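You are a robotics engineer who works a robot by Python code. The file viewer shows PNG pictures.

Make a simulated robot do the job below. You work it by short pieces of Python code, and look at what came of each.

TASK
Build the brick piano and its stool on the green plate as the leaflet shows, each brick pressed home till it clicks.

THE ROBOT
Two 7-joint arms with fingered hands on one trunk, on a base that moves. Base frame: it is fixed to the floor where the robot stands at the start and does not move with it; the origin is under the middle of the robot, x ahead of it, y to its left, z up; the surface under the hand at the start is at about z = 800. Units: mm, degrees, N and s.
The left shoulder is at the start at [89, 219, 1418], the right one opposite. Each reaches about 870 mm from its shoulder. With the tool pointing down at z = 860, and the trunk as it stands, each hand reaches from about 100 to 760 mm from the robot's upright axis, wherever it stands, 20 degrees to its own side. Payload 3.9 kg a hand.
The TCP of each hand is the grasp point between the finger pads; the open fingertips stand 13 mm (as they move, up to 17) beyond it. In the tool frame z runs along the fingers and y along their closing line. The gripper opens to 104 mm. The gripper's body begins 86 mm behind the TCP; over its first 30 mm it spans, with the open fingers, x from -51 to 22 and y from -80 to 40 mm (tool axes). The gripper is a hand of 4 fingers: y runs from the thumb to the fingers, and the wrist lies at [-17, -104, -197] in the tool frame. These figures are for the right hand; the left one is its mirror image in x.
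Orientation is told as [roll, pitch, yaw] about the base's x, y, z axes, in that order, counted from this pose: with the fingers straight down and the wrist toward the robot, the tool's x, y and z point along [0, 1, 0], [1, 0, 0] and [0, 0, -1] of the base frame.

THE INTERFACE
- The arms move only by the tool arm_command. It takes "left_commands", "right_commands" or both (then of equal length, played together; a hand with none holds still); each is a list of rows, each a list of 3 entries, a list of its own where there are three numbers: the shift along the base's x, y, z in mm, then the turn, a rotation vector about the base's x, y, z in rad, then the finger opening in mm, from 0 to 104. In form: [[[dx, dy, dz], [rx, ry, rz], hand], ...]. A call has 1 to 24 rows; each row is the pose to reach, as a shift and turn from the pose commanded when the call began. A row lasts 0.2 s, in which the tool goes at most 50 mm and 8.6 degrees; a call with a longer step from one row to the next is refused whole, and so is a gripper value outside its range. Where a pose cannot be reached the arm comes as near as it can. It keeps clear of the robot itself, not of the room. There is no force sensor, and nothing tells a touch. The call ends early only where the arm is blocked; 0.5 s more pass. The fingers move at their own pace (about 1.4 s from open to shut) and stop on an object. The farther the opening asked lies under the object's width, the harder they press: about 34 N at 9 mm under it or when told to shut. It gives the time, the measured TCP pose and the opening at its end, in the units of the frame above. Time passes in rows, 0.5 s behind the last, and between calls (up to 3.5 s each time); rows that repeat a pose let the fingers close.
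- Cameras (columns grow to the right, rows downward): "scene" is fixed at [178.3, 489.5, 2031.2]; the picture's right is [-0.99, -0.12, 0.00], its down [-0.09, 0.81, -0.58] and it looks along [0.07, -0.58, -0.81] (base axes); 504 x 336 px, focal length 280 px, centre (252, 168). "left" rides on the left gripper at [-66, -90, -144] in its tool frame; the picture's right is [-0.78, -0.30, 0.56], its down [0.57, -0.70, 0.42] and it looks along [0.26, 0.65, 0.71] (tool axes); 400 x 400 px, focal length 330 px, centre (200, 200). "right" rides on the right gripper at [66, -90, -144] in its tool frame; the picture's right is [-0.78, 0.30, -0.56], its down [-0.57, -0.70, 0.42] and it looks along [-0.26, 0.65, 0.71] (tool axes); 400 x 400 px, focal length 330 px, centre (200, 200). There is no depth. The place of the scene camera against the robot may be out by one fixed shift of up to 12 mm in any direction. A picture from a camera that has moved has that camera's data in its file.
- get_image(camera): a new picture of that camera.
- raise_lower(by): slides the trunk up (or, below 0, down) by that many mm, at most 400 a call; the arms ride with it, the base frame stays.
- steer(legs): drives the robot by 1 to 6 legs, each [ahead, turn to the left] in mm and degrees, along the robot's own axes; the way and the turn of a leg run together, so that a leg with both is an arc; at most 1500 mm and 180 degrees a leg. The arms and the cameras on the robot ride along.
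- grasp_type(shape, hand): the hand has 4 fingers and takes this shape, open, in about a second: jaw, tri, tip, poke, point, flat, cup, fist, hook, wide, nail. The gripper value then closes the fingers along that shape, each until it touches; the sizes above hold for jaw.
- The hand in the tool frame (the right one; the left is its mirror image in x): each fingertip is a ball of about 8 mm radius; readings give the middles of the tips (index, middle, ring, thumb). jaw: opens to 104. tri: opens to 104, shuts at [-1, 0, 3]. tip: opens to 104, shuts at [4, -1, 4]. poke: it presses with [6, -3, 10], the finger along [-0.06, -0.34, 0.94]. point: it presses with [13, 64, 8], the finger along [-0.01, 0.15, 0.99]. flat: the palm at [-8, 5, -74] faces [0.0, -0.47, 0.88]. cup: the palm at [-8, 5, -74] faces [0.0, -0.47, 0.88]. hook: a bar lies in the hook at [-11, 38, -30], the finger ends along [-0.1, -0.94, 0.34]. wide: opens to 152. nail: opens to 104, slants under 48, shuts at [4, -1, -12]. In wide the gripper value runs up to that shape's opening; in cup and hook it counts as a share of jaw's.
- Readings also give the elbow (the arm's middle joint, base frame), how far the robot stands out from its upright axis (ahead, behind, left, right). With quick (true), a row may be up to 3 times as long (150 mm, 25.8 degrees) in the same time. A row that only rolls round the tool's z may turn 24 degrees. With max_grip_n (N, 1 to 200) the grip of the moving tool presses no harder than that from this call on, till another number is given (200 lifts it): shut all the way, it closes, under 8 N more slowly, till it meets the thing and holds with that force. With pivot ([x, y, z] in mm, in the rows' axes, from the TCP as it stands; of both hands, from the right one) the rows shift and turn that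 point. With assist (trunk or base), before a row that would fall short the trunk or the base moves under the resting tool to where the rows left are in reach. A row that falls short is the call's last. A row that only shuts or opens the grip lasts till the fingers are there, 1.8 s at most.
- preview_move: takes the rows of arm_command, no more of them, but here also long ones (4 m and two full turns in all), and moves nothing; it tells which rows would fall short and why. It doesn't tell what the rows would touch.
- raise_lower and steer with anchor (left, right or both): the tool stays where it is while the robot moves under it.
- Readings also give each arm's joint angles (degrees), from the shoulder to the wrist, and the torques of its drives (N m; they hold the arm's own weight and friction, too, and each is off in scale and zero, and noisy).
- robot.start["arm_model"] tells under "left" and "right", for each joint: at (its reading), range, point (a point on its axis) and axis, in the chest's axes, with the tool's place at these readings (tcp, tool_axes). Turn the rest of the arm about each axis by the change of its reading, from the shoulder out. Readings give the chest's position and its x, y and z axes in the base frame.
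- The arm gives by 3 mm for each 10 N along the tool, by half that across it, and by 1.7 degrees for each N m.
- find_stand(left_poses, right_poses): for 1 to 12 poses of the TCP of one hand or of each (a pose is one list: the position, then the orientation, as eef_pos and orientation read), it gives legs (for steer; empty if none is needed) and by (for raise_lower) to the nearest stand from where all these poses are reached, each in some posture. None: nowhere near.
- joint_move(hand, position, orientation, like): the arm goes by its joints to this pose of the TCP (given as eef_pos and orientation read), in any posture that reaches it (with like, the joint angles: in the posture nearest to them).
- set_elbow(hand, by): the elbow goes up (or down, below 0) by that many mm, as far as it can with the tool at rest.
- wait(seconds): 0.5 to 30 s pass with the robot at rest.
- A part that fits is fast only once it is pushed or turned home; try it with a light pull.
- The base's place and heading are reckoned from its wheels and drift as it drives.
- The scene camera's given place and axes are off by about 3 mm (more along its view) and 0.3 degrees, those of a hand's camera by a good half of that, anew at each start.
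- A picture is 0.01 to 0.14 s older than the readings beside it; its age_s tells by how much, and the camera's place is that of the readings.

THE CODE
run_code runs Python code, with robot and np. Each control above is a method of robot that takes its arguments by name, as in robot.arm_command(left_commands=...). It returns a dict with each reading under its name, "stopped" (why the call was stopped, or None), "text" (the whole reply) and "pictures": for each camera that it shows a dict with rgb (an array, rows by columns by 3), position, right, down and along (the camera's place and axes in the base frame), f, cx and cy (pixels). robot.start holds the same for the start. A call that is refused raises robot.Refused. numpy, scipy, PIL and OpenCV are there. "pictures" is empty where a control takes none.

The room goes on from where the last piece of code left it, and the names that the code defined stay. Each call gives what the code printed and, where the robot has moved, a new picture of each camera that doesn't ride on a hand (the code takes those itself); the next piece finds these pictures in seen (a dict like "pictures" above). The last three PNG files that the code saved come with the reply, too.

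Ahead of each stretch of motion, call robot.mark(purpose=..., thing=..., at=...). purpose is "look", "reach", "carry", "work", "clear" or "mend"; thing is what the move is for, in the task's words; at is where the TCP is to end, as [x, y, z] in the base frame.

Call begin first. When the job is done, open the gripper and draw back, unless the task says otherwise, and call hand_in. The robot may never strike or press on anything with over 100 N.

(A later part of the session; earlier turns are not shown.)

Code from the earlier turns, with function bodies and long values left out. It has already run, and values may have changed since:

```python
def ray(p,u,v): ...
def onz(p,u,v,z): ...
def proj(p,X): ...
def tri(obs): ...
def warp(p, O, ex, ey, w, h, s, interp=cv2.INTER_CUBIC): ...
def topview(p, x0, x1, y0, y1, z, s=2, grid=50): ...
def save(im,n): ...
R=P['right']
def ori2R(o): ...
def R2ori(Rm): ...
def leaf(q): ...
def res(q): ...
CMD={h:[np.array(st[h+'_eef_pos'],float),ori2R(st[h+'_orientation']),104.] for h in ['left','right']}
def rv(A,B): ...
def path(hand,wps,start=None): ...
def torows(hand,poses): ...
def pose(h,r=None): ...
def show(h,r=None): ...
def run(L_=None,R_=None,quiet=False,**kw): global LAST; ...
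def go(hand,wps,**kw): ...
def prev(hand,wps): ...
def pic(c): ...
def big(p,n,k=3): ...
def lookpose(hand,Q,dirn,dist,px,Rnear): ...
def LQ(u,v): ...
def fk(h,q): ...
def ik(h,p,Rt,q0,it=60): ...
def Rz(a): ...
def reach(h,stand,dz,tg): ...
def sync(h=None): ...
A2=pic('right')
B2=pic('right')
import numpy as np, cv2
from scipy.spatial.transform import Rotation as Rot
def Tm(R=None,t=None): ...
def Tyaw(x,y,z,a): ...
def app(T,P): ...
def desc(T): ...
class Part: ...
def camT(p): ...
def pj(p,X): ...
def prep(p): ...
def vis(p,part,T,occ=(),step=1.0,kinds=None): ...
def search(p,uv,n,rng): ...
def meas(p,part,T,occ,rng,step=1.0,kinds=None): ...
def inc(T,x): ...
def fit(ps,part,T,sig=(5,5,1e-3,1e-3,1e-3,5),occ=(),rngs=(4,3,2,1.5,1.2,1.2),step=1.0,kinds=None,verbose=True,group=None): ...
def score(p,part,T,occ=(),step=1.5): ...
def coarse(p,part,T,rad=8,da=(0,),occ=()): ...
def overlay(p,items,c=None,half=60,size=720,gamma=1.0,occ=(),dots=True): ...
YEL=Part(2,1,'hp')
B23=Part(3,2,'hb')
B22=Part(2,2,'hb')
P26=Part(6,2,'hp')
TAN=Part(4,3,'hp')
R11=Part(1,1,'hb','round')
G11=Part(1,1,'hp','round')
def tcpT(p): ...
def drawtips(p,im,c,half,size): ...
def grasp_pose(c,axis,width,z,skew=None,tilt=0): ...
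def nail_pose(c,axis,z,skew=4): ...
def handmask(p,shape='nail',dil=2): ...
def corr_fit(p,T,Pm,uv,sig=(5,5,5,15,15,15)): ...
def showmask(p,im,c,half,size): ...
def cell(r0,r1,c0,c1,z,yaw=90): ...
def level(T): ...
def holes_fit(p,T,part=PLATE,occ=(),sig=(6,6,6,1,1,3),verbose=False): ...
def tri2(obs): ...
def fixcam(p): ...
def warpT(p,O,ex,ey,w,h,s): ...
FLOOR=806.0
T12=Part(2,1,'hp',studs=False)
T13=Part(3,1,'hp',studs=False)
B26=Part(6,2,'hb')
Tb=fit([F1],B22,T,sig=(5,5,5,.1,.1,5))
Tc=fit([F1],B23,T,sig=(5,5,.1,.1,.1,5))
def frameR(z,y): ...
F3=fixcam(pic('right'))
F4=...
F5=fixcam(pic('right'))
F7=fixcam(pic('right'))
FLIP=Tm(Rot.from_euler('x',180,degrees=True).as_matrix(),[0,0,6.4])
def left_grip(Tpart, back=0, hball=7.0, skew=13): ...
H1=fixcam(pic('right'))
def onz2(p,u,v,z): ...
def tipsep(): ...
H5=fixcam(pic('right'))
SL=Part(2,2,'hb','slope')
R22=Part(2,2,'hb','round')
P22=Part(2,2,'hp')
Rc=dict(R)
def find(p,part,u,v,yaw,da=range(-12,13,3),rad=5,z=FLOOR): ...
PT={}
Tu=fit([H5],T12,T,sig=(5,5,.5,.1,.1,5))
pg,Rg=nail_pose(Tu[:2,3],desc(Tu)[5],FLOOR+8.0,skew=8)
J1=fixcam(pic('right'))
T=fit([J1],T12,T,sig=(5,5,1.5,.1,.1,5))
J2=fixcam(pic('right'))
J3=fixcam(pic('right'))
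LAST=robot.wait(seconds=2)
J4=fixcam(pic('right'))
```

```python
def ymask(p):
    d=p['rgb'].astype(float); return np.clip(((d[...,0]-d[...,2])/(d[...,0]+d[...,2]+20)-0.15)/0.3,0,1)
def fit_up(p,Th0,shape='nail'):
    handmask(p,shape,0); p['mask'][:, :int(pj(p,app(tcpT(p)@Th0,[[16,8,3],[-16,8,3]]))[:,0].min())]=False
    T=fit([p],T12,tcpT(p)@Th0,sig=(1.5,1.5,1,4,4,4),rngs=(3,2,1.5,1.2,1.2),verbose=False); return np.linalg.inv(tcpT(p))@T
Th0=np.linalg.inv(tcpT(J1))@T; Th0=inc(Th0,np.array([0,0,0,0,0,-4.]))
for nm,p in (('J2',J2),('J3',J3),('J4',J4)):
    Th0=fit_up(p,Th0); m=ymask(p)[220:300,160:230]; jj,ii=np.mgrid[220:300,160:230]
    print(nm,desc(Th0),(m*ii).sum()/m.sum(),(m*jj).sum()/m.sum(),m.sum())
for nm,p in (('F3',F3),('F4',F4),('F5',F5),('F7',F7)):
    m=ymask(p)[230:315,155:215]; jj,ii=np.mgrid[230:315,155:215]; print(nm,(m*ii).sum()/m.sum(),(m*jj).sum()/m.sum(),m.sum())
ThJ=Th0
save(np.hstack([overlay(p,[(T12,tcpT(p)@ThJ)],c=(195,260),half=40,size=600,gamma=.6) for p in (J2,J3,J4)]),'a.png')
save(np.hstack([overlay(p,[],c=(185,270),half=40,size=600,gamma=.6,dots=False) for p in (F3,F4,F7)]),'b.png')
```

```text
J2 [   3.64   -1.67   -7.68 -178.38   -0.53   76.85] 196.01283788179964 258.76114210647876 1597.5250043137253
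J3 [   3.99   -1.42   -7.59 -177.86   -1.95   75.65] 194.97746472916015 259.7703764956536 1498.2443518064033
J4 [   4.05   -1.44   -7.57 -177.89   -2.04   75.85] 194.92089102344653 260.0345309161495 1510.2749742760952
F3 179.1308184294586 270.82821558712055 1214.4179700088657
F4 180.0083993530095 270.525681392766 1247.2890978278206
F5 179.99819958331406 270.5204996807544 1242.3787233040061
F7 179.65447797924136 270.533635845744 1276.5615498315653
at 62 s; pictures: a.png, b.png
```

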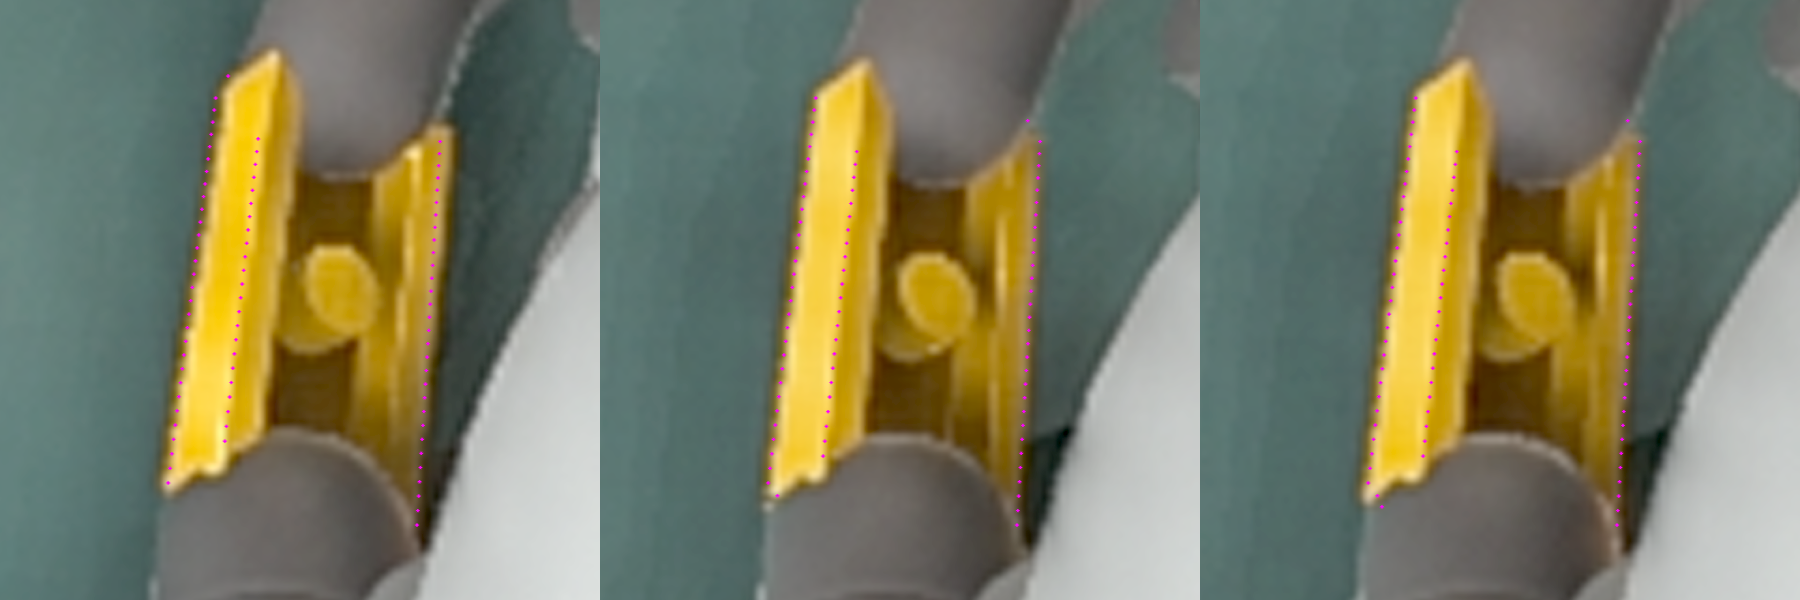

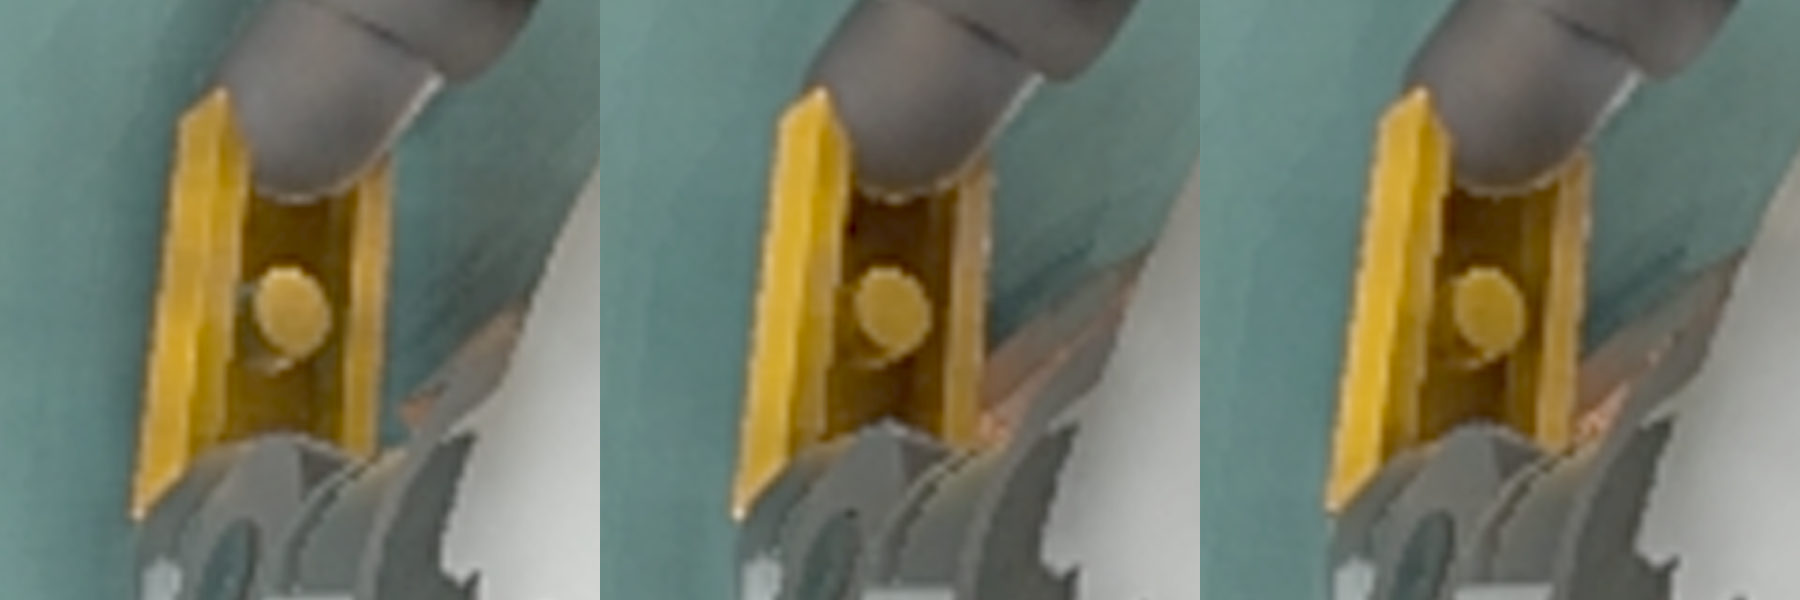

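```python
LAST=robot.grasp_type(shape='nail',hand='left'); CMD['left'][2]=98
print(tipsep(),LAST['right_width'],LAST['left_fingertips'])
J5=fixcam(pic('right'))
save(overlay(J5,[(T12,tcpT(J5)@ThJ)],c=(195,260),half=50,size=600,gamma=.6),'a.png')
```

```text
(array([  8.7,  16.2, -11.1]), array([ -0.2, -19.7, -12.5]), np.float64(37.0), array([-11.8,  -2.3, -55.5])) 19.0 [[-11.4, 58.2, 3.7], [11.2, -4.0, -45.9], [29.7, -7.1, -54.6], [0.5, -57.9, 1.6]]
at 63 s; pictures: scene, a.png
```

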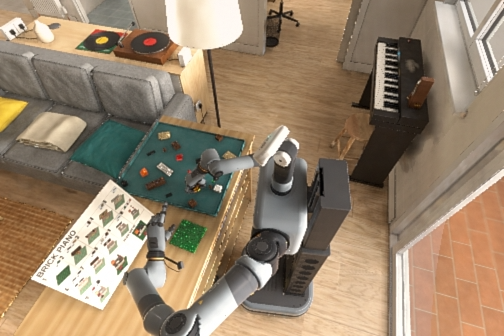

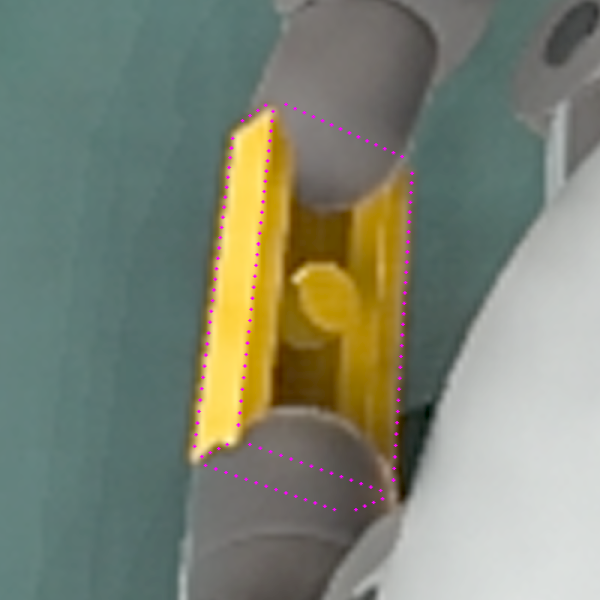

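```python
ThR=ThJ@FLIP
H=np.array([590,-160,975.]); e=np.radians(13)
zr=np.array([0,np.cos(e),np.sin(e)]); xr=np.array([1.,0,0])
TH=Tm(np.stack([xr,np.cross(zr,xr),zr],1),H)
TR=TH@np.linalg.inv(ThR); print(TR[:3,3],R2ori(TR[:3,:3]))
def left_grip(Tpart,back=0,hball=8.5,skew=12):
    zt=-Tpart[:3,2]; u=-Tpart[:3,1]; Rm=frameR(zt,u); Rm=Rm@Rot.from_euler('z',-skew,degrees=True).as_matrix()
    mid=np.array([-4.3,-1.5,-12.0])
    return app(Tpart,[0,0,hball+back])-Rm@mid,Rm
pL,RL=left_grip(TH,32); print(pL,R2ori(RL))
p0,Ra,_=CMD['right']; r=rv(Ra,TR[:3,:3])
wr=[dict(p=p0+[0,0,30],v=12),dict(p=p0+[10,8,85],R=Rot.from_rotvec(r*.3).as_matrix()@Ra,v=20,om=7),dict(p=TR[:3,3]+[-10,-12,-15],R=Rot.from_rotvec(r*.75).as_matrix()@Ra,om=7),dict(p=TR[:3,3],R=TR[:3,:3],om=6)]
wl=[dict(p=pL+[0,70,25],R=RL,w=32,wnow=True),dict(p=pL,v=20)]
print(prev('right',wr)); print(prev('left',wl))
chest=np.array(LAST['chest position'])
q,er=ik('right',TR[:3,3]-chest,TR[:3,:3],LAST['right_joint angles'],150); ql,el_=ik('left',pL-chest,RL,LAST['left_joint angles'],150)
print(q.round(),er,[(x[0]+chest).round() for x in fk('right',q)[2][3:]]); print(ql.round(),el_,[(x[0]+chest).round() for x in fk('left',ql)[2][3:]])
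print(len(path('right',wr)))
```

```text
[ 590.67092047 -145.54122924  973.66158026] [101.2327897   14.28029468   0.72517393]
[ 594.51790222 -132.35939535  981.96961507] [-42.00507594 -72.37861421 -46.62274256]
every row is in reach
right fingertips at the last pose, as now bent (base frame): [[608.0, -159.0, 976.0], [584.0, -197.0, 953.0], [576.0, -200.0, 935.0], [571.0, -158.0, 977.0]]
every row is in reach
left fingertips at the last pose, as now bent (base frame): [[596.0, -148.0, 1038.0], [605.0, -86.0, 986.0], [623.0, -76.0, 981.0], [583.0, -119.0, 924.0]]
[-11.   7.  11. 124.  87. -64.  46.] 0.015965497738063147 [array([ 139., -262.,  884.]), array([ 248., -285.,  903.]), array([ 478., -337.,  946.]), array([ 512., -293.,  947.])]
[  75.   39. -101.   78. -119.  -62. -142.] 0.02087439793068727 [array([ 456.,  318., 1135.]), array([ 533.,  260., 1075.]), array([589.,  83., 923.]), array([596.,  33., 945.])]
20
at 65 s; pictures: scene
```

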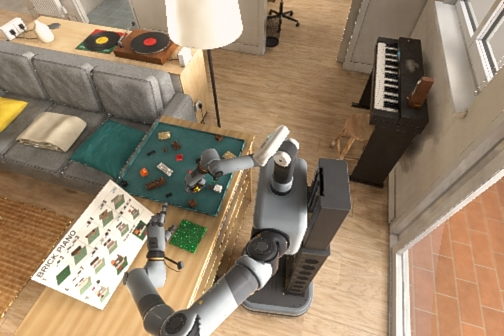

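```python
robot.mark(purpose='mend',thing='yellow 1x2 plate',at=[float(x) for x in TR[:3,3]])
rp=path('right',wr); wl[0]['n']=len(rp)-3; lp=path('left',wl)
run(lp,rp)
print(LAST['left_fingertips'],tipsep())
K1=fixcam(pic('right')); K2=pic('left'); big(K1,'a.png'); big(K2,'b.png')
```

```text
left t 70.3 pos [ 595.3 -129.6  981.6] ori [-42.0, -72.3, -46.7] w 32.5 | err [ 0.8  2.8 -0.4] [ 0.1  0.1 -0.1] stop None
right t 70.3 pos [ 590.2 -144.7  972.9] ori [101.0, 14.3, 0.5] w 19.9 | err [-0.5  0.8 -0.8] [-0.2  0.  -0.2] stop None
[[-9.3, 23.0, -11.0], [11.5, -3.1, -46.1], [29.7, -7.1, -54.6], [0.6, -24.7, -14.1]] (array([  9.4,  16.3, -12. ]), array([ -0.2, -19.7, -12.5]), np.float64(37.3), array([-11.8,  -2.3, -55.5]))
at 70 s; pictures: scene, a.png, b.png
```

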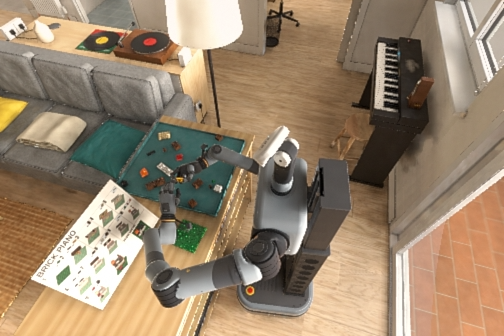

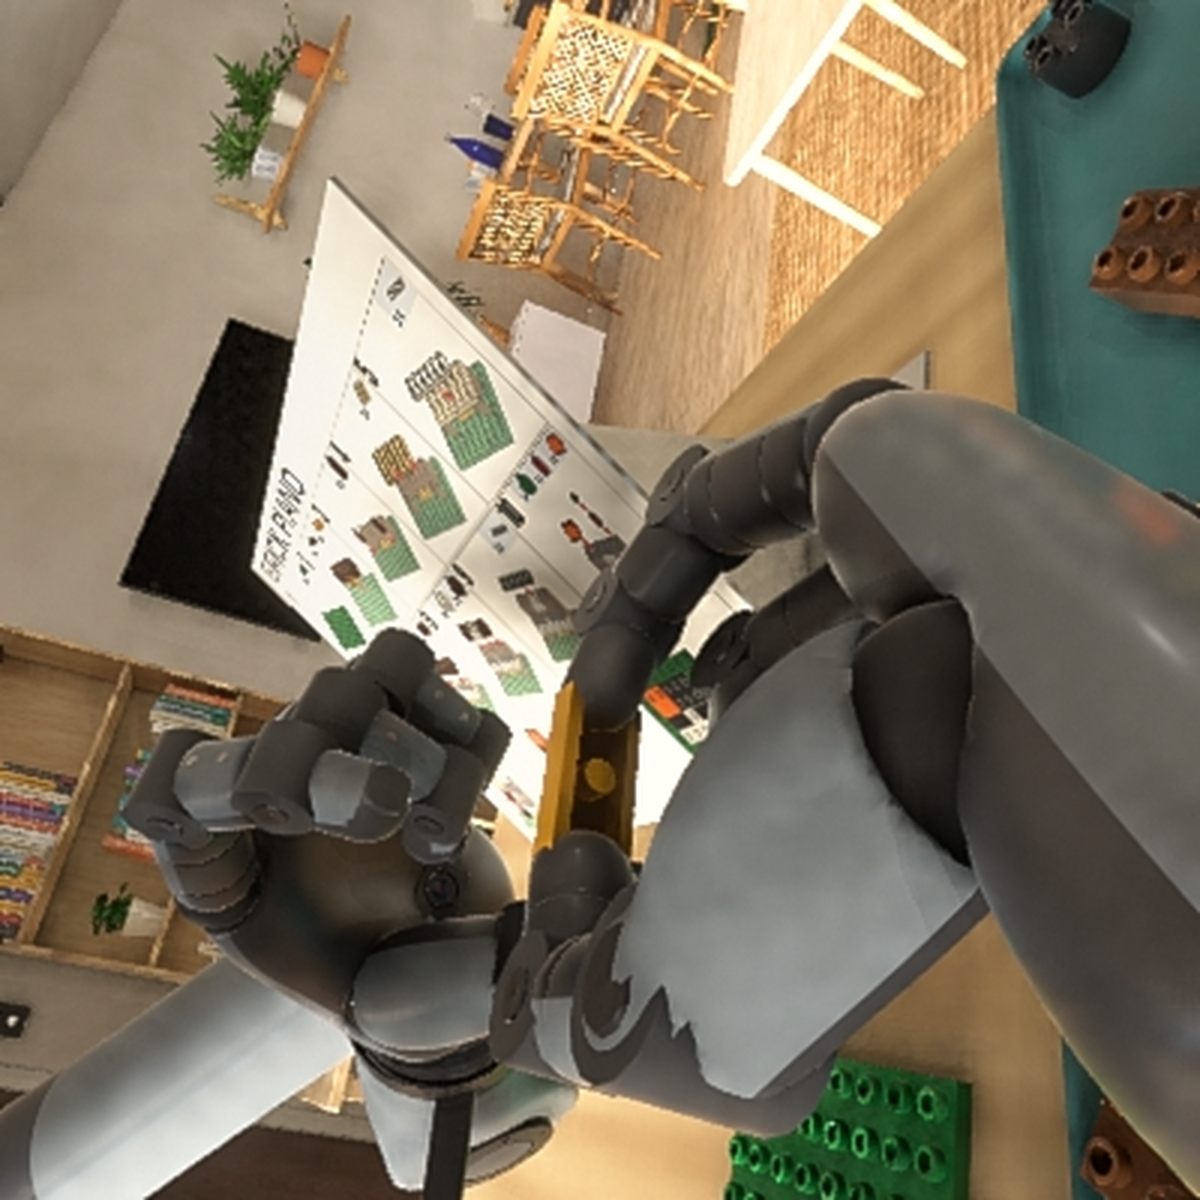

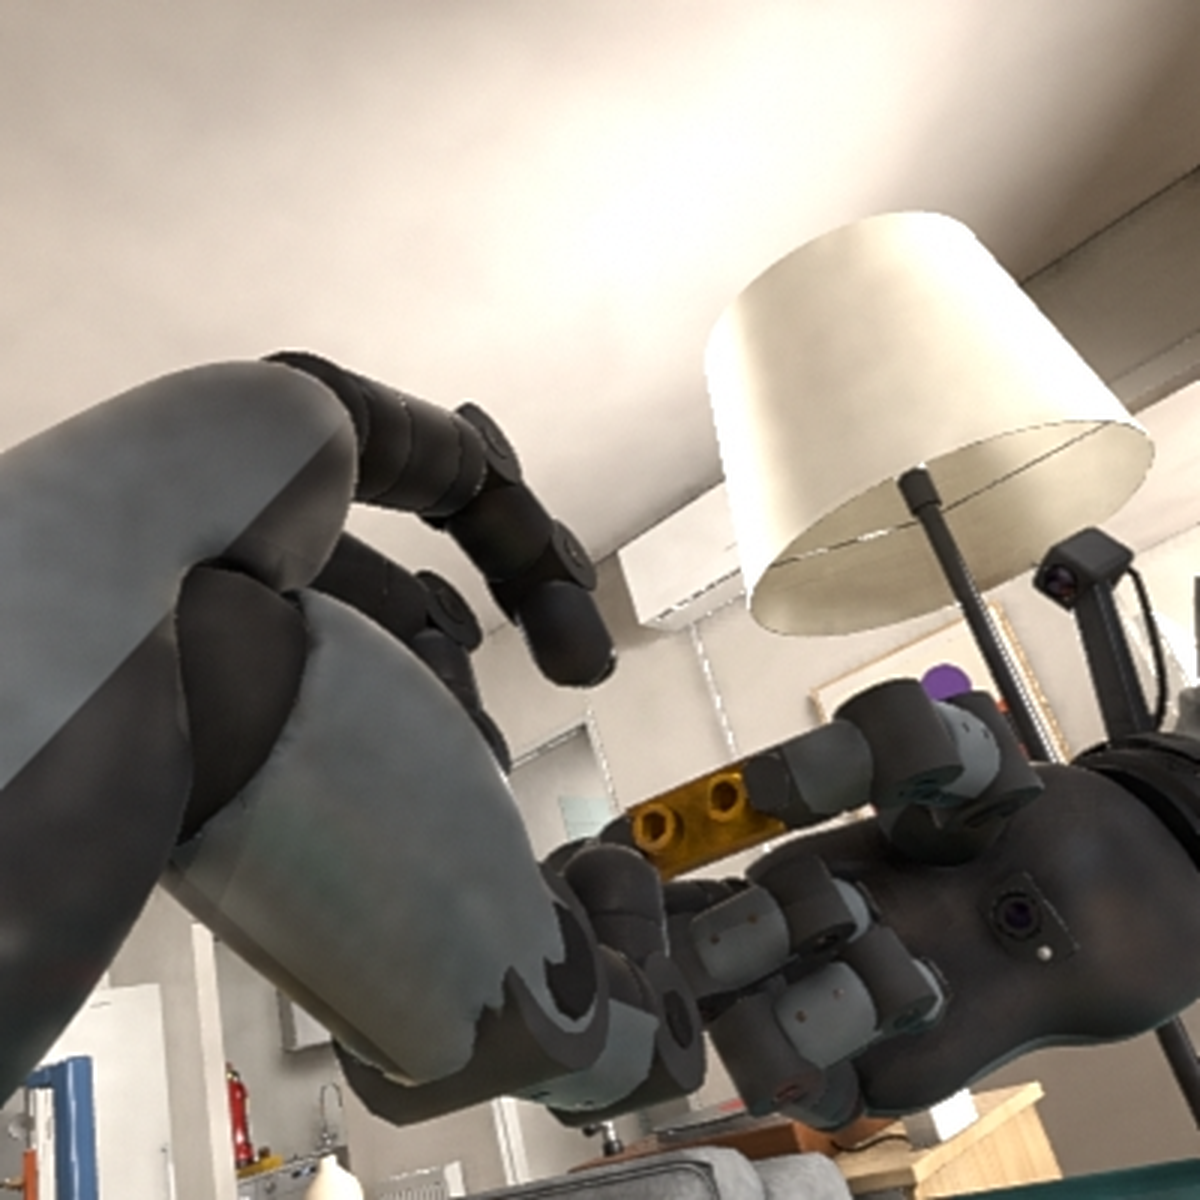

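```python
MTL=Tm(Rot.from_euler('xyz',[30.8,-33.9,-159.1],degrees=True).as_matrix(),[-66,-90,-144])
def tcpL(p): return camT(p)@np.linalg.inv(MTL)
def circ(im,p,X,c,half,size,r=7.8,col=(255,0,255)):
    k=size/(2*half); u=(pj(p,X)-(np.array(c)-half))*k; d=(X-camT(p)[:3,3])@camT(p)[:3,2]
    cv2.circle(im,(int(u[0]),int(u[1])),int(r*330/d*k),col,1); return im
T0=tcpT(K1)@ThR
Tl=corr_fit(K2,T0,np.array([[8,0,10.5],[-8,0,10.5]]),np.array([[654,825],[726,797]])/3.,sig=(3,3,3,1,1,3))
Tl=fit([K2],YEL,Tl,sig=(3,3,3,10,5,5),rngs=(2,2,1.5,1.2)); print(desc(np.linalg.inv(T0)@Tl))
handmask(K1,'nail',0); K1['mask'][:,:182]=False
Tr=fit([K1],YEL,T0,sig=(2,1.5,1.5,10,3,3),rngs=(3,2,1.5,1.2)); print(desc(np.linalg.inv(T0)@Tr))
a=overlay(K1,[(YEL,Tr)],c=(165,275),half=65,size=900,gamma=.5); b=overlay(K2,[(YEL,Tl)],c=(225,255),half=65,size=900,gamma=.5)
for im,p,c in((a,K1,(165,275)),(b,K2,(225,255))):
    for t in K1['tips'][[0,3]]: circ(im,p,app(tcpT(K1),t),c,65,900,col=(0,255,0))
    for t in K2['tips'][[0,3]]: circ(im,p,app(tcpL(K2),t),c,65,900,col=(0,255,255))
save(np.hstack([a,b]),'a.png')
print(desc(np.linalg.inv(tcpL(K2))@Tl),desc(np.linalg.inv(tcpL(K2))@Tr))
```

```text
fit [ 590.2  -159.56  976.37  -77.1     2.23    0.62] sd [1.02 1.93 0.49 1.66 0.8  1.96] n 275 inl 0.71
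[ 0.91 -1.64  0.07  0.09 -0.27  2.25]
fit [ 589.99 -158.74  974.47  -77.87    1.08    0.04] sd [0.81 1.24 0.47 1.9  1.15 2.58] n 90 inl 0.66
[ 0.7   0.4   0.45 -0.67  0.05  1.  ]
[ -5.31   0.35  29.36 179.73   0.19   9.72] [ -5.1   -1.68  28.99 178.98  -0.12  10.97]
at 70 s; pictures: a.png
```

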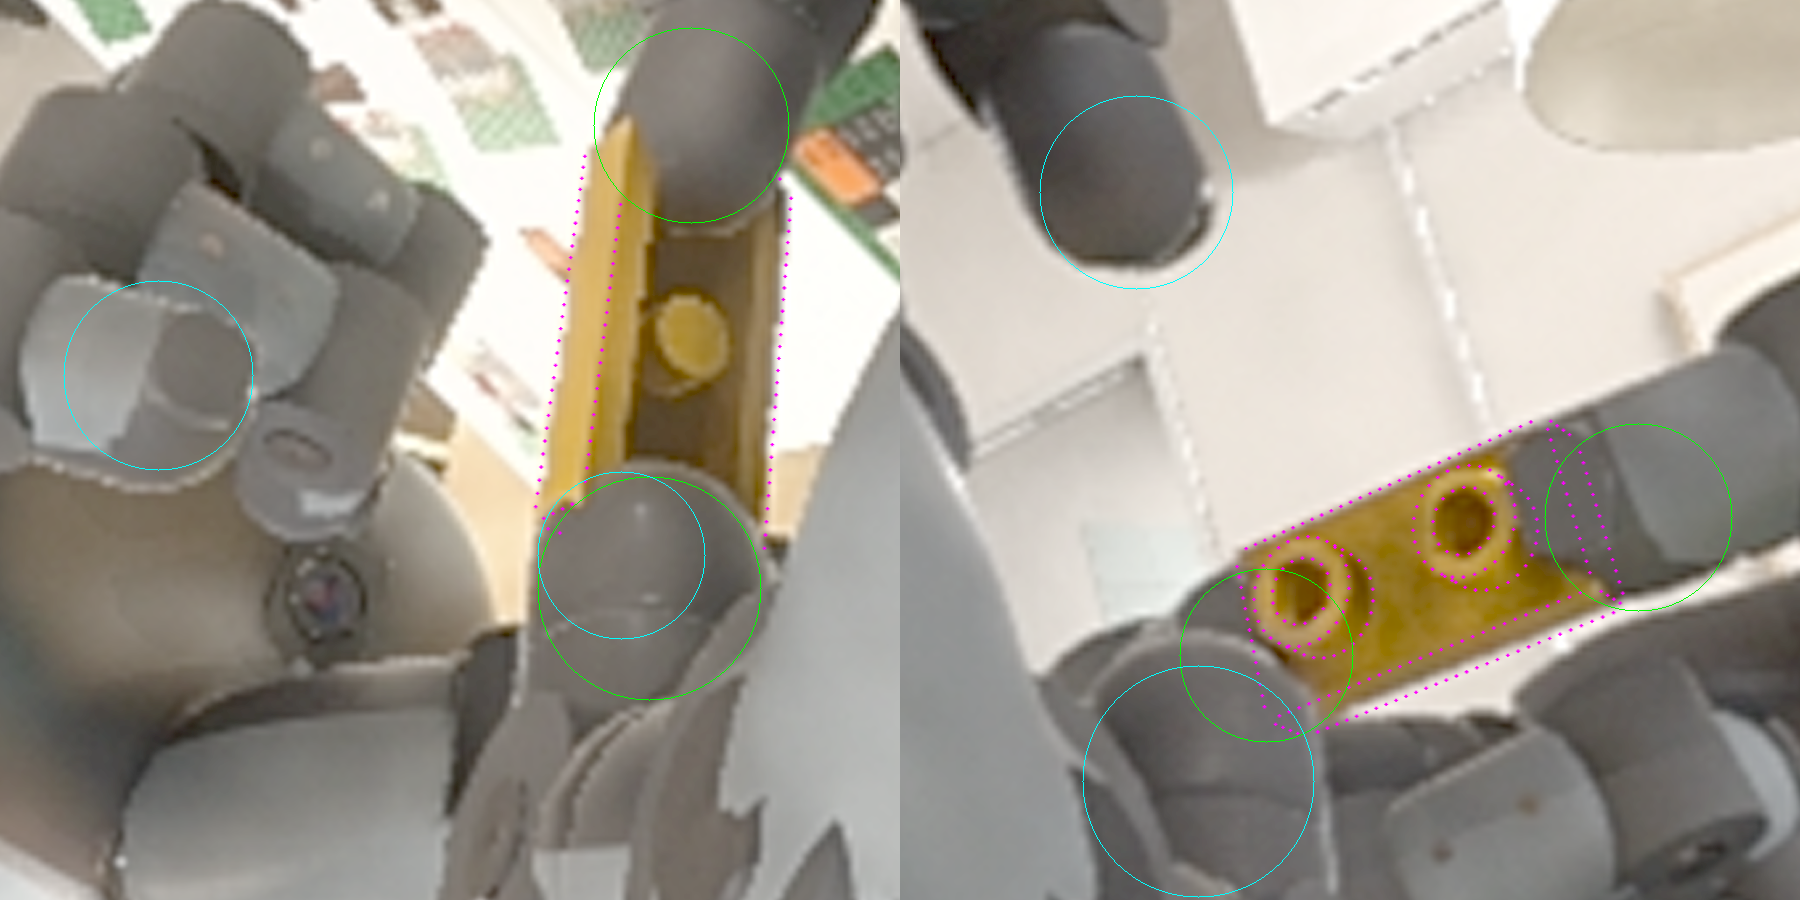

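```python
MTL0=MTL.copy(); MTL=Tm(MTL[:3,:3],[-66.4,-91.7,-142.3])
def fixL(p):
    M=np.stack([p['right'],p['down'],p['along']],1); U,_,V=np.linalg.svd(M); p['T']=Tm(U@V,p['position'])@np.linalg.inv(MTL0)@MTL; return p
pL2=CMD['left'][0]+CMD['left'][1]@np.array([-1.2,-0.5,32.0])
robot.mark(purpose='mend',thing='yellow 1x2 plate',at=[float(x) for x in pL2])
go('left',[dict(p=pL2,v=9,w=28)])
print(LAST['left_fingertips'],tipsep())
K3=fixcam(pic('right')); K4=fixL(pic('left'))
T0=tcpT(K3)@ThR
Tl=coarse(K4,YEL,T0,0.1); 
a=overlay(K3,[(YEL,T0)],c=(195,260),half=55,size=900,gamma=.5); b=overlay(K4,[(YEL,T0)],c=(205,255),half=55,size=900,gamma=.5)
for im,p,c in((a,K3,(195,260)),(b,K4,(205,255))):
    for t in K4['tips'][[0,3]]: circ(im,p,app(tcpL(K4),t),c,55,900,col=(0,255,255))
save(np.hstack([a,b]),'a.png'); print(desc(np.linalg.inv(tcpL(K4))@T0))
```

```text
left t 71.5 pos [ 594.6 -162.6  973.5] ori [-41.8, -72.3, -46.8] w 28.6 | err [ 1.4  0.9 -1. ] [0.1 0.  0. ] stop None
[[-8.7, 21.1, -12.3], [11.5, -3.1, -46.1], [29.9, -6.7, -53.4], [1.2, -23.1, -13.5]] (array([  9.4,  16.3, -12. ]), array([ -0.2, -19.7, -12.5]), np.float64(37.3), array([-11.8,  -2.3, -55.5]))
[ -6.03  -1.36  -3.19 179.53  -0.08  12.04]
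at 71 s; pictures: scene, a.png
```

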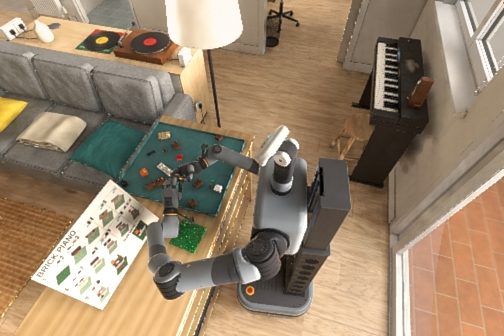

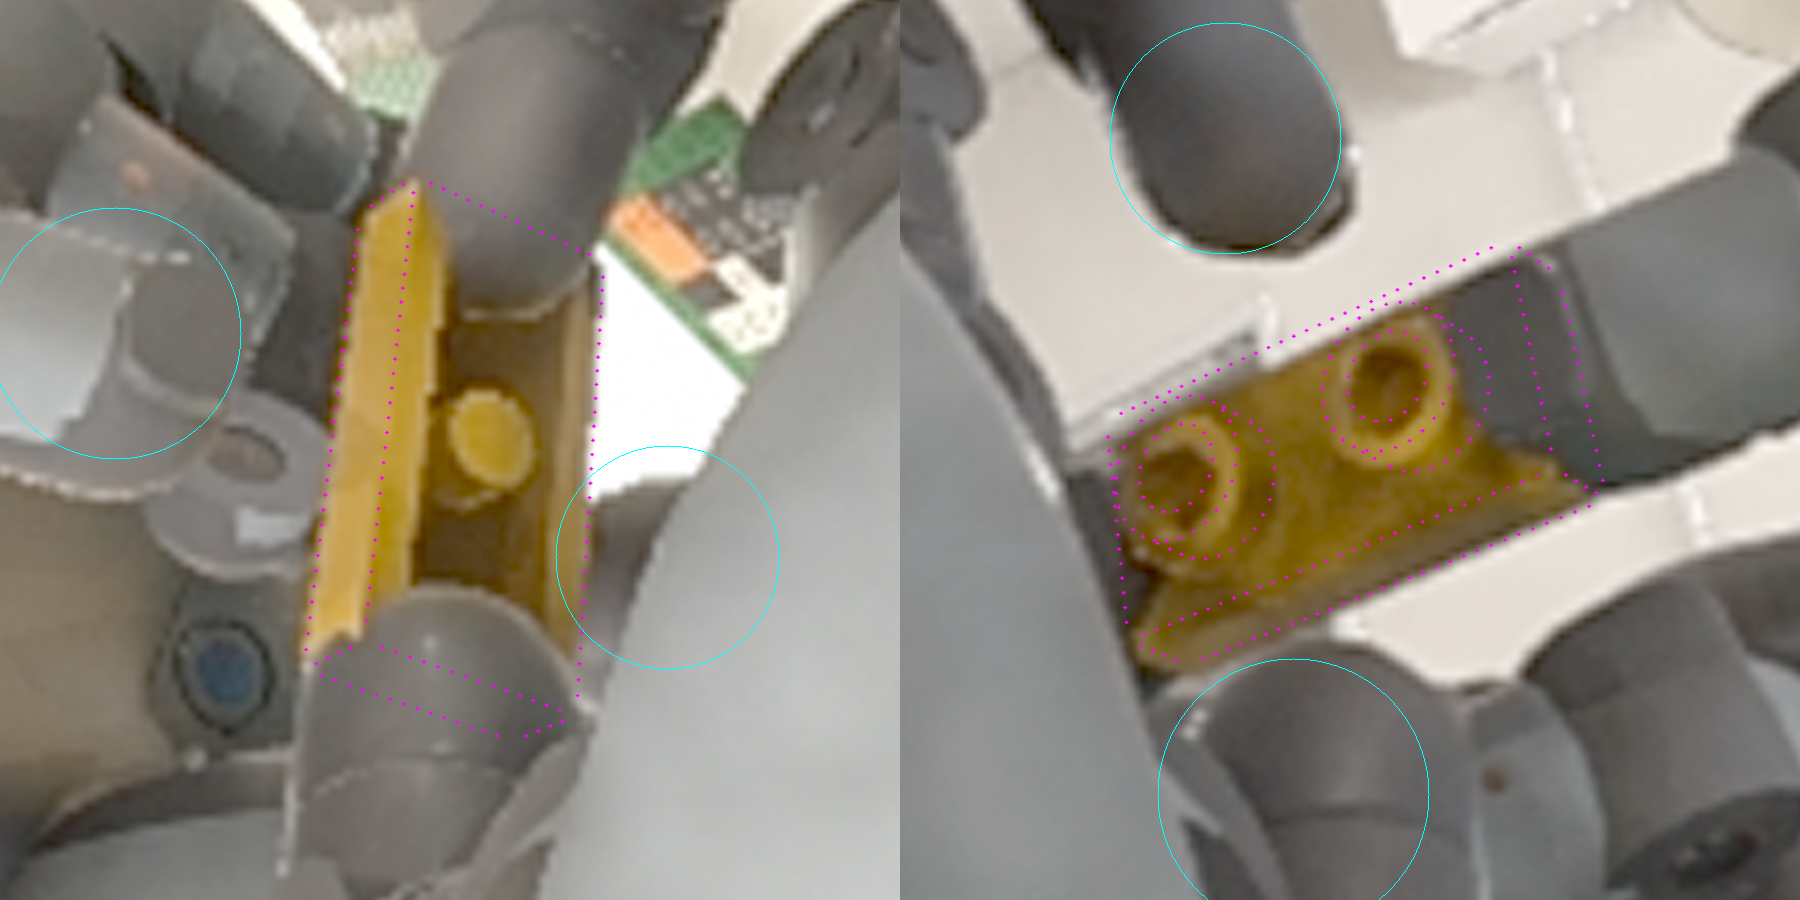

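```python
def tipsepL():
    t=np.array(LAST['left_fingertips']); return (t[0],t[3],round(np.linalg.norm(t[0]-t[3]),1),t[1])
go('left',[dict(p=CMD['left'][0]+CMD['left'][1]@np.array([-1.8,0,0.5]),w=0,wnow=True),dict(w=0),dict(n=6)],max_grip_n=5)
print(tipsepL(),tipsep())
K5=fixcam(pic('right')); K6=fixL(pic('left'))
T0=tcpT(K5)@ThR
a=overlay(K5,[(YEL,T0)],c=(195,260),half=50,size=900,gamma=.5); b=overlay(K6,[(YEL,T0)],c=(205,255),half=50,size=900,gamma=.5,dots=False)
save(np.hstack([a,b]),'a.png'); print(desc(np.linalg.inv(tcpL(K6))@T0))
```

```text
left t 73.5 pos [ 593.6 -162.8  974.9] ori [-41.8, -72.3, -46.8] w 9.6 | err [2.1 1.3 0.1] [0.1 0.  0. ] stop None
(array([ -7.7,  10.2, -11.5]), array([ -0.2, -14.8, -12.9]), np.float64(26.1), array([ 10.8,  -2.9, -52. ])) (array([  9.4,  16.3, -12. ]), array([ -0.2, -19.7, -12.5]), np.float64(37.3), array([-11.8,  -2.3, -55.5]))
[ -3.72  -1.42  -4.28 179.69  -0.04  11.95]
at 73 s; pictures: scene, a.png
```

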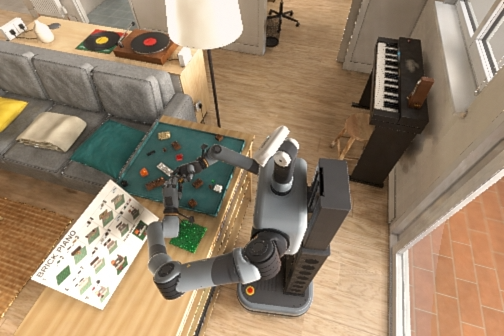

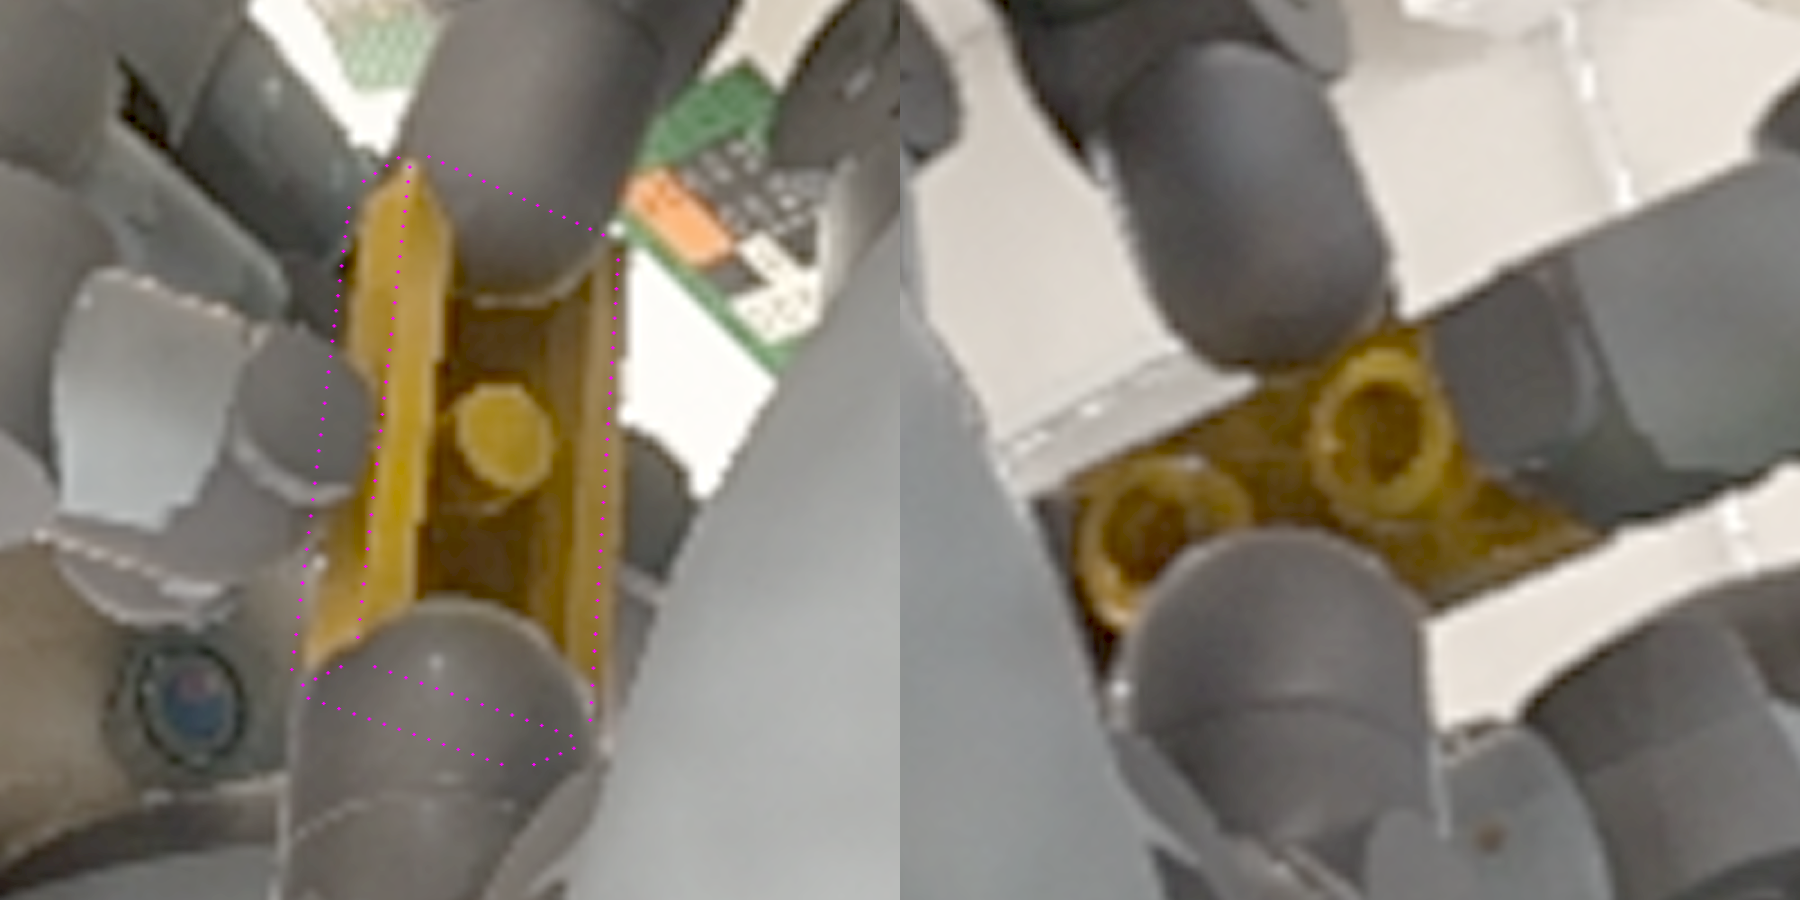

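```python
pR=CMD['right'][0]-CMD['right'][1][:,2]*24
robot.mark(purpose='clear',thing='yellow 1x2 plate',at=[float(x) for x in pR])
go('right',[dict(w=44),dict(p=pR,v=12)])
print(tipsepL(),tipsep())
K7=fixcam(pic('right')); K8=fixL(pic('left'))
a=overlay(K7,[],c=(175,275),half=50,size=900,gamma=.5,dots=False); b=overlay(K8,[],c=(205,255),half=50,size=900,gamma=.5,dots=False)
save(np.hstack([a,b]),'a.png')
```

```text
right t 75.6 pos [ 590.6 -168.2  970.8] ori [101.0, 14.3, 0.4] w 43.4 | err [0.8 0.9 1.7] [-0.2  0.  -0.3] stop None
(array([ -7.7,  10.2, -11.5]), array([ -0.2, -14.8, -12.9]), np.float64(26.1), array([ 11. ,  -1.1, -55.6])) (array([  9.9,  28.3, -11.7]), array([  0.2, -30.6, -13.4]), np.float64(59.7), array([-11.4,  -3.5, -46.1]))
at 76 s; pictures: scene, a.png
```

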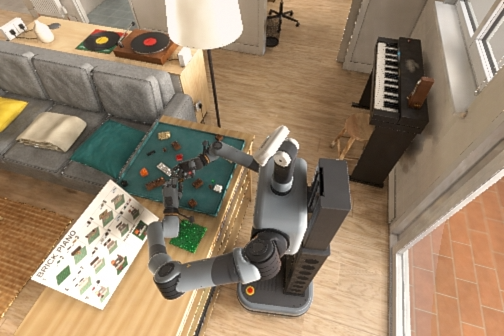

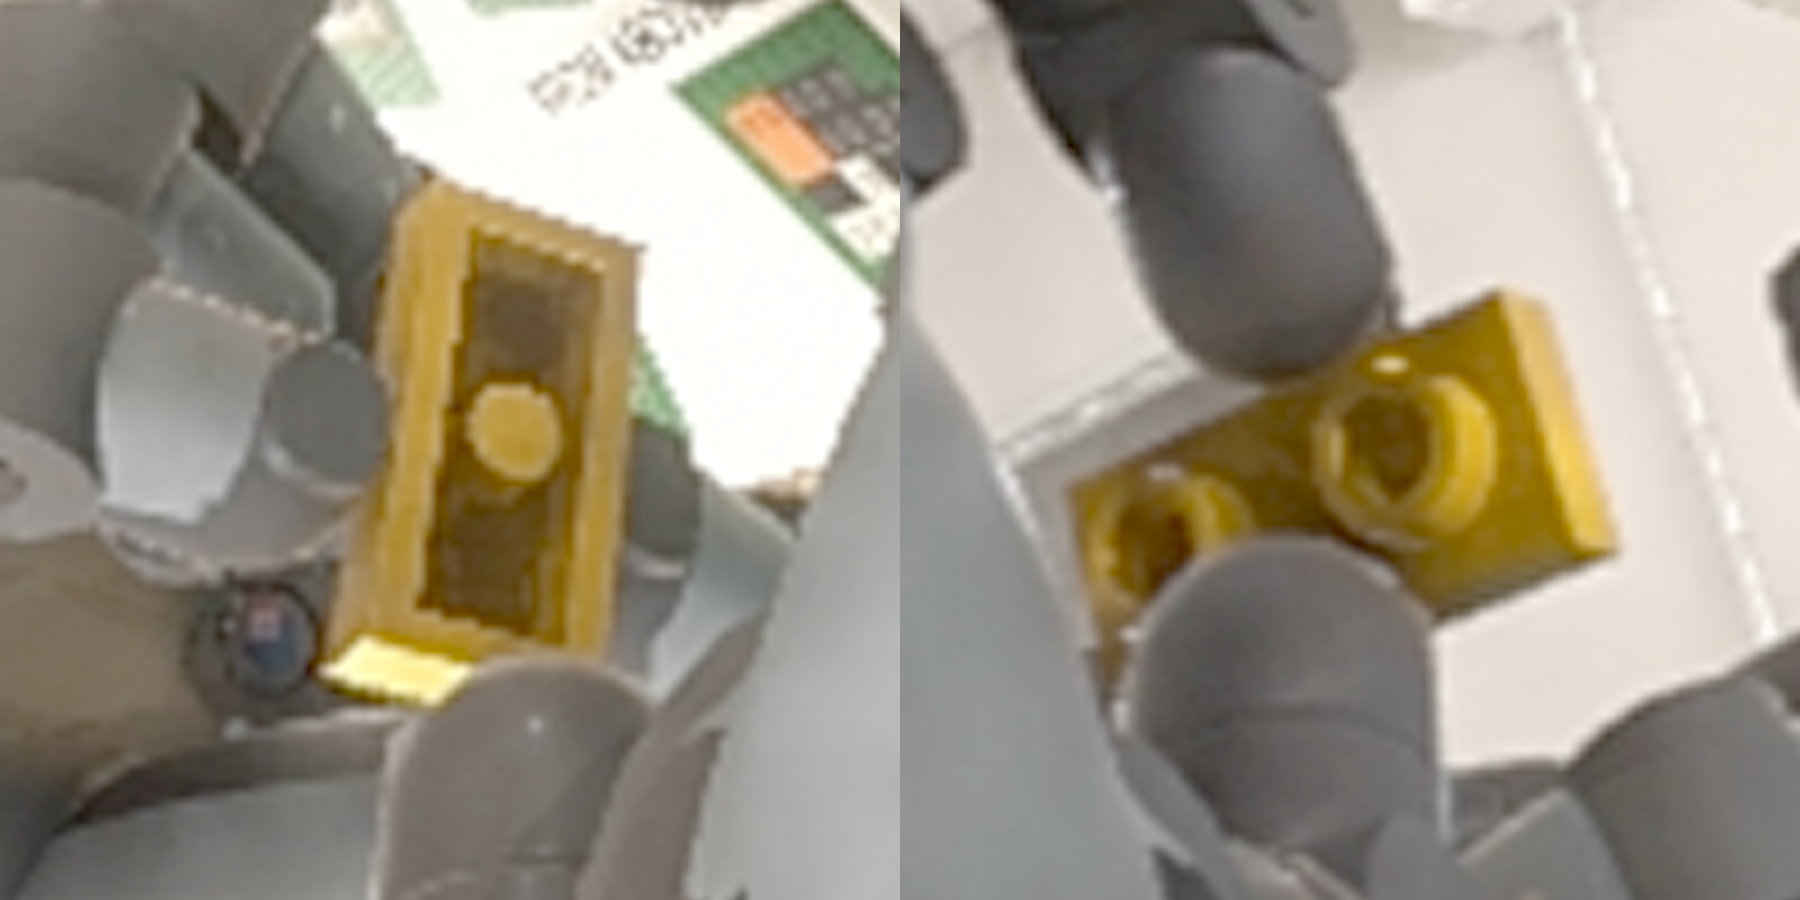

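```python
def toolT(p): return tcpT(p) if p['cam']=='right' else tcpL(p)
def capmask(p,Tt,tp,shape,m,rad=0):
    def cap(a,b,r):
        for t in np.linspace(0,1,12):
            X=app(Tt,a+(b-a)*t); u=pj(p,X); d=(X-camT(p)[:3,3])@camT(p)[:3,2]
            if d>20: cv2.circle(m,(int(u[0]*8-4),int(u[1]*8-4)),int(8*(r+rad)*330/d),1,-1,cv2.LINE_8,3)
    if shape=='nail':
        cap(tp[0],tp[0]+[0,20,-2],7.8); cap(tp[0]+[0,20,-2],tp[0]+[0,40,-20],10); cap(tp[3],tp[3]+[0,-22,-4],8.0); cap(tp[3]+[0,-22,-5],tp[3]+[0,-26,-25],11)
    else:
        cap(tp[0],tp[0]+[0,10,-16],8); cap(tp[0]+[0,10,-16],tp[0]+[0,25,-40],10); cap(tp[3],tp[3]+[0,-10,-18],8.5); cap(tp[3]+[0,-10,-18],tp[3]+[0,-20,-35],12)
def handmask(p,shape='nail',dil=1,other=None):
    m=np.zeros((400,400),np.uint8); capmask(p,toolT(p),p['tips'],shape,m)
    poly=np.array([[400,130],[272,130],[270,200],[245,222],[222,250],[210,285],[200,330],[198,400],[400,400]])
    if p['cam']=='left': poly=np.c_[400-poly[:,0]-6,poly[:,1]-3]
    cv2.fillPoly(m,[poly],1)
    if other is not None: capmask(p,other[0],other[1],other[2],m)
    p['mask']=cv2.dilate(m,np.ones((2*dil+1,)*2,np.uint8))>0
handmask(K8); handmask(K7)
T0=tcpL(K8)@np.linalg.inv(tcpL(K6))@tcpT(K5)@ThR
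Tl=fit([K8],YEL,T0,sig=(3,3,3,10,5,5),rngs=(4,3,2,1.5,1.2)); print(desc(np.linalg.inv(tcpL(K8))@Tl))
Tr=fit([K7],YEL,Tl,sig=(3,3,3,10,5,5),rngs=(4,3,2,1.5,1.2)); print(desc(np.linalg.inv(tcpL(K8))@Tr))
a=overlay(K7,[(YEL,Tr)],c=(175,275),half=45,size=800,gamma=.5); b=showmask(K8,overlay(K8,[(YEL,Tl)],c=(205,255),half=45,size=800,gamma=.5),(205,255),45,800)
save(np.hstack([a,b]),'a.png')
```

```text
fit [ 588.97 -159.69  974.09  -81.55    2.13    1.24] sd [1.01 2.05 0.8  3.03 1.28 2.34] n 151 inl 0.74
[ -4.04  -1.43  -3.72 175.3    0.82   9.63]
fit [ 589.96 -159.39  973.62  -85.58    1.54    2.29] sd [0.8  1.76 0.55 2.24 0.78 1.8 ] n 120 inl 0.91
[ -2.96  -1.75  -3.9  171.25   1.98   9.98]
at 76 s; pictures: a.png
```

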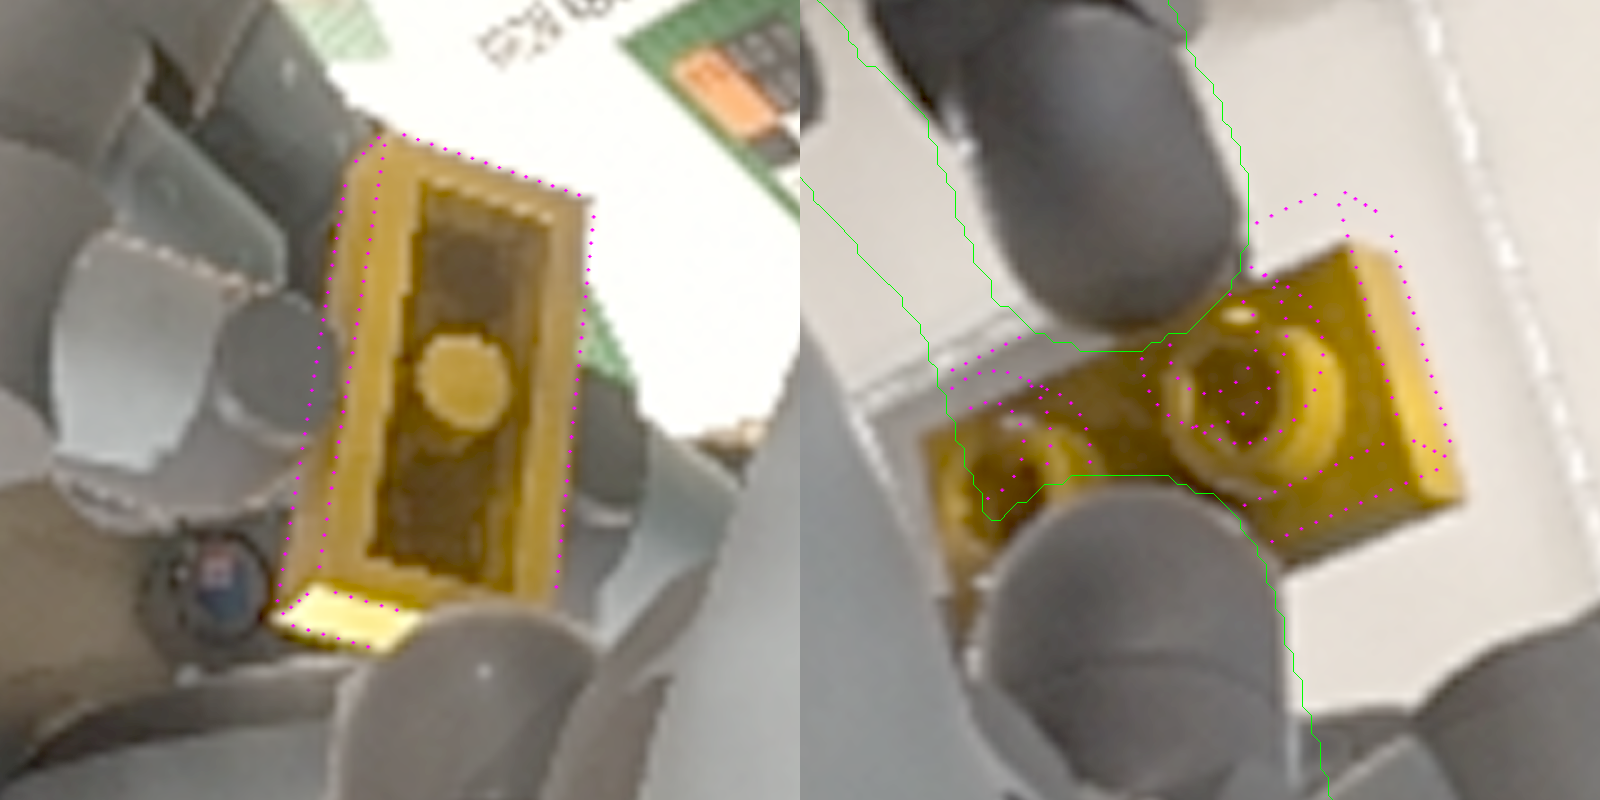

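```python
Pm=np.array([[-15.8,-7.8,6.4],[-15.8,7.8,6.4],[15.8,-7.8,6.4],[-15.8,-7.8,0],[-15.8,7.8,0],[-8,0,10.5],[8,0,10.5]])
uv=(np.array([[1350,245],[1418,505],[920,437],[1390,257],[1465,500],[1238,398],[1000,482]])-[800,0])/8.889+[160,210]
Tl=corr_fit(K8,T0,Pm,uv); print(desc(np.linalg.inv(tcpL(K8))@Tl))
Tl=fit([K8],YEL,Tl,sig=(3,3,3,10,5,5),rngs=(2,1.5,1.2,1.2)); print(desc(np.linalg.inv(tcpL(K8))@Tl))
save(overlay(K8,[(YEL,Tl)],c=(205,255),half=45,size=800,gamma=.5),'a.png')
```

```text
[ -1.31   0.13   2.46 170.06   1.72  11.39]
fit [ 591.65 -165.95  973.39  -86.54    1.3     0.97] sd [0.76 1.59 0.52 1.96 0.89 1.88] n 163 inl 0.87
[ -1.56  -0.15   2.54 170.33   0.75  10.51]
at 76 s; pictures: a.png
```

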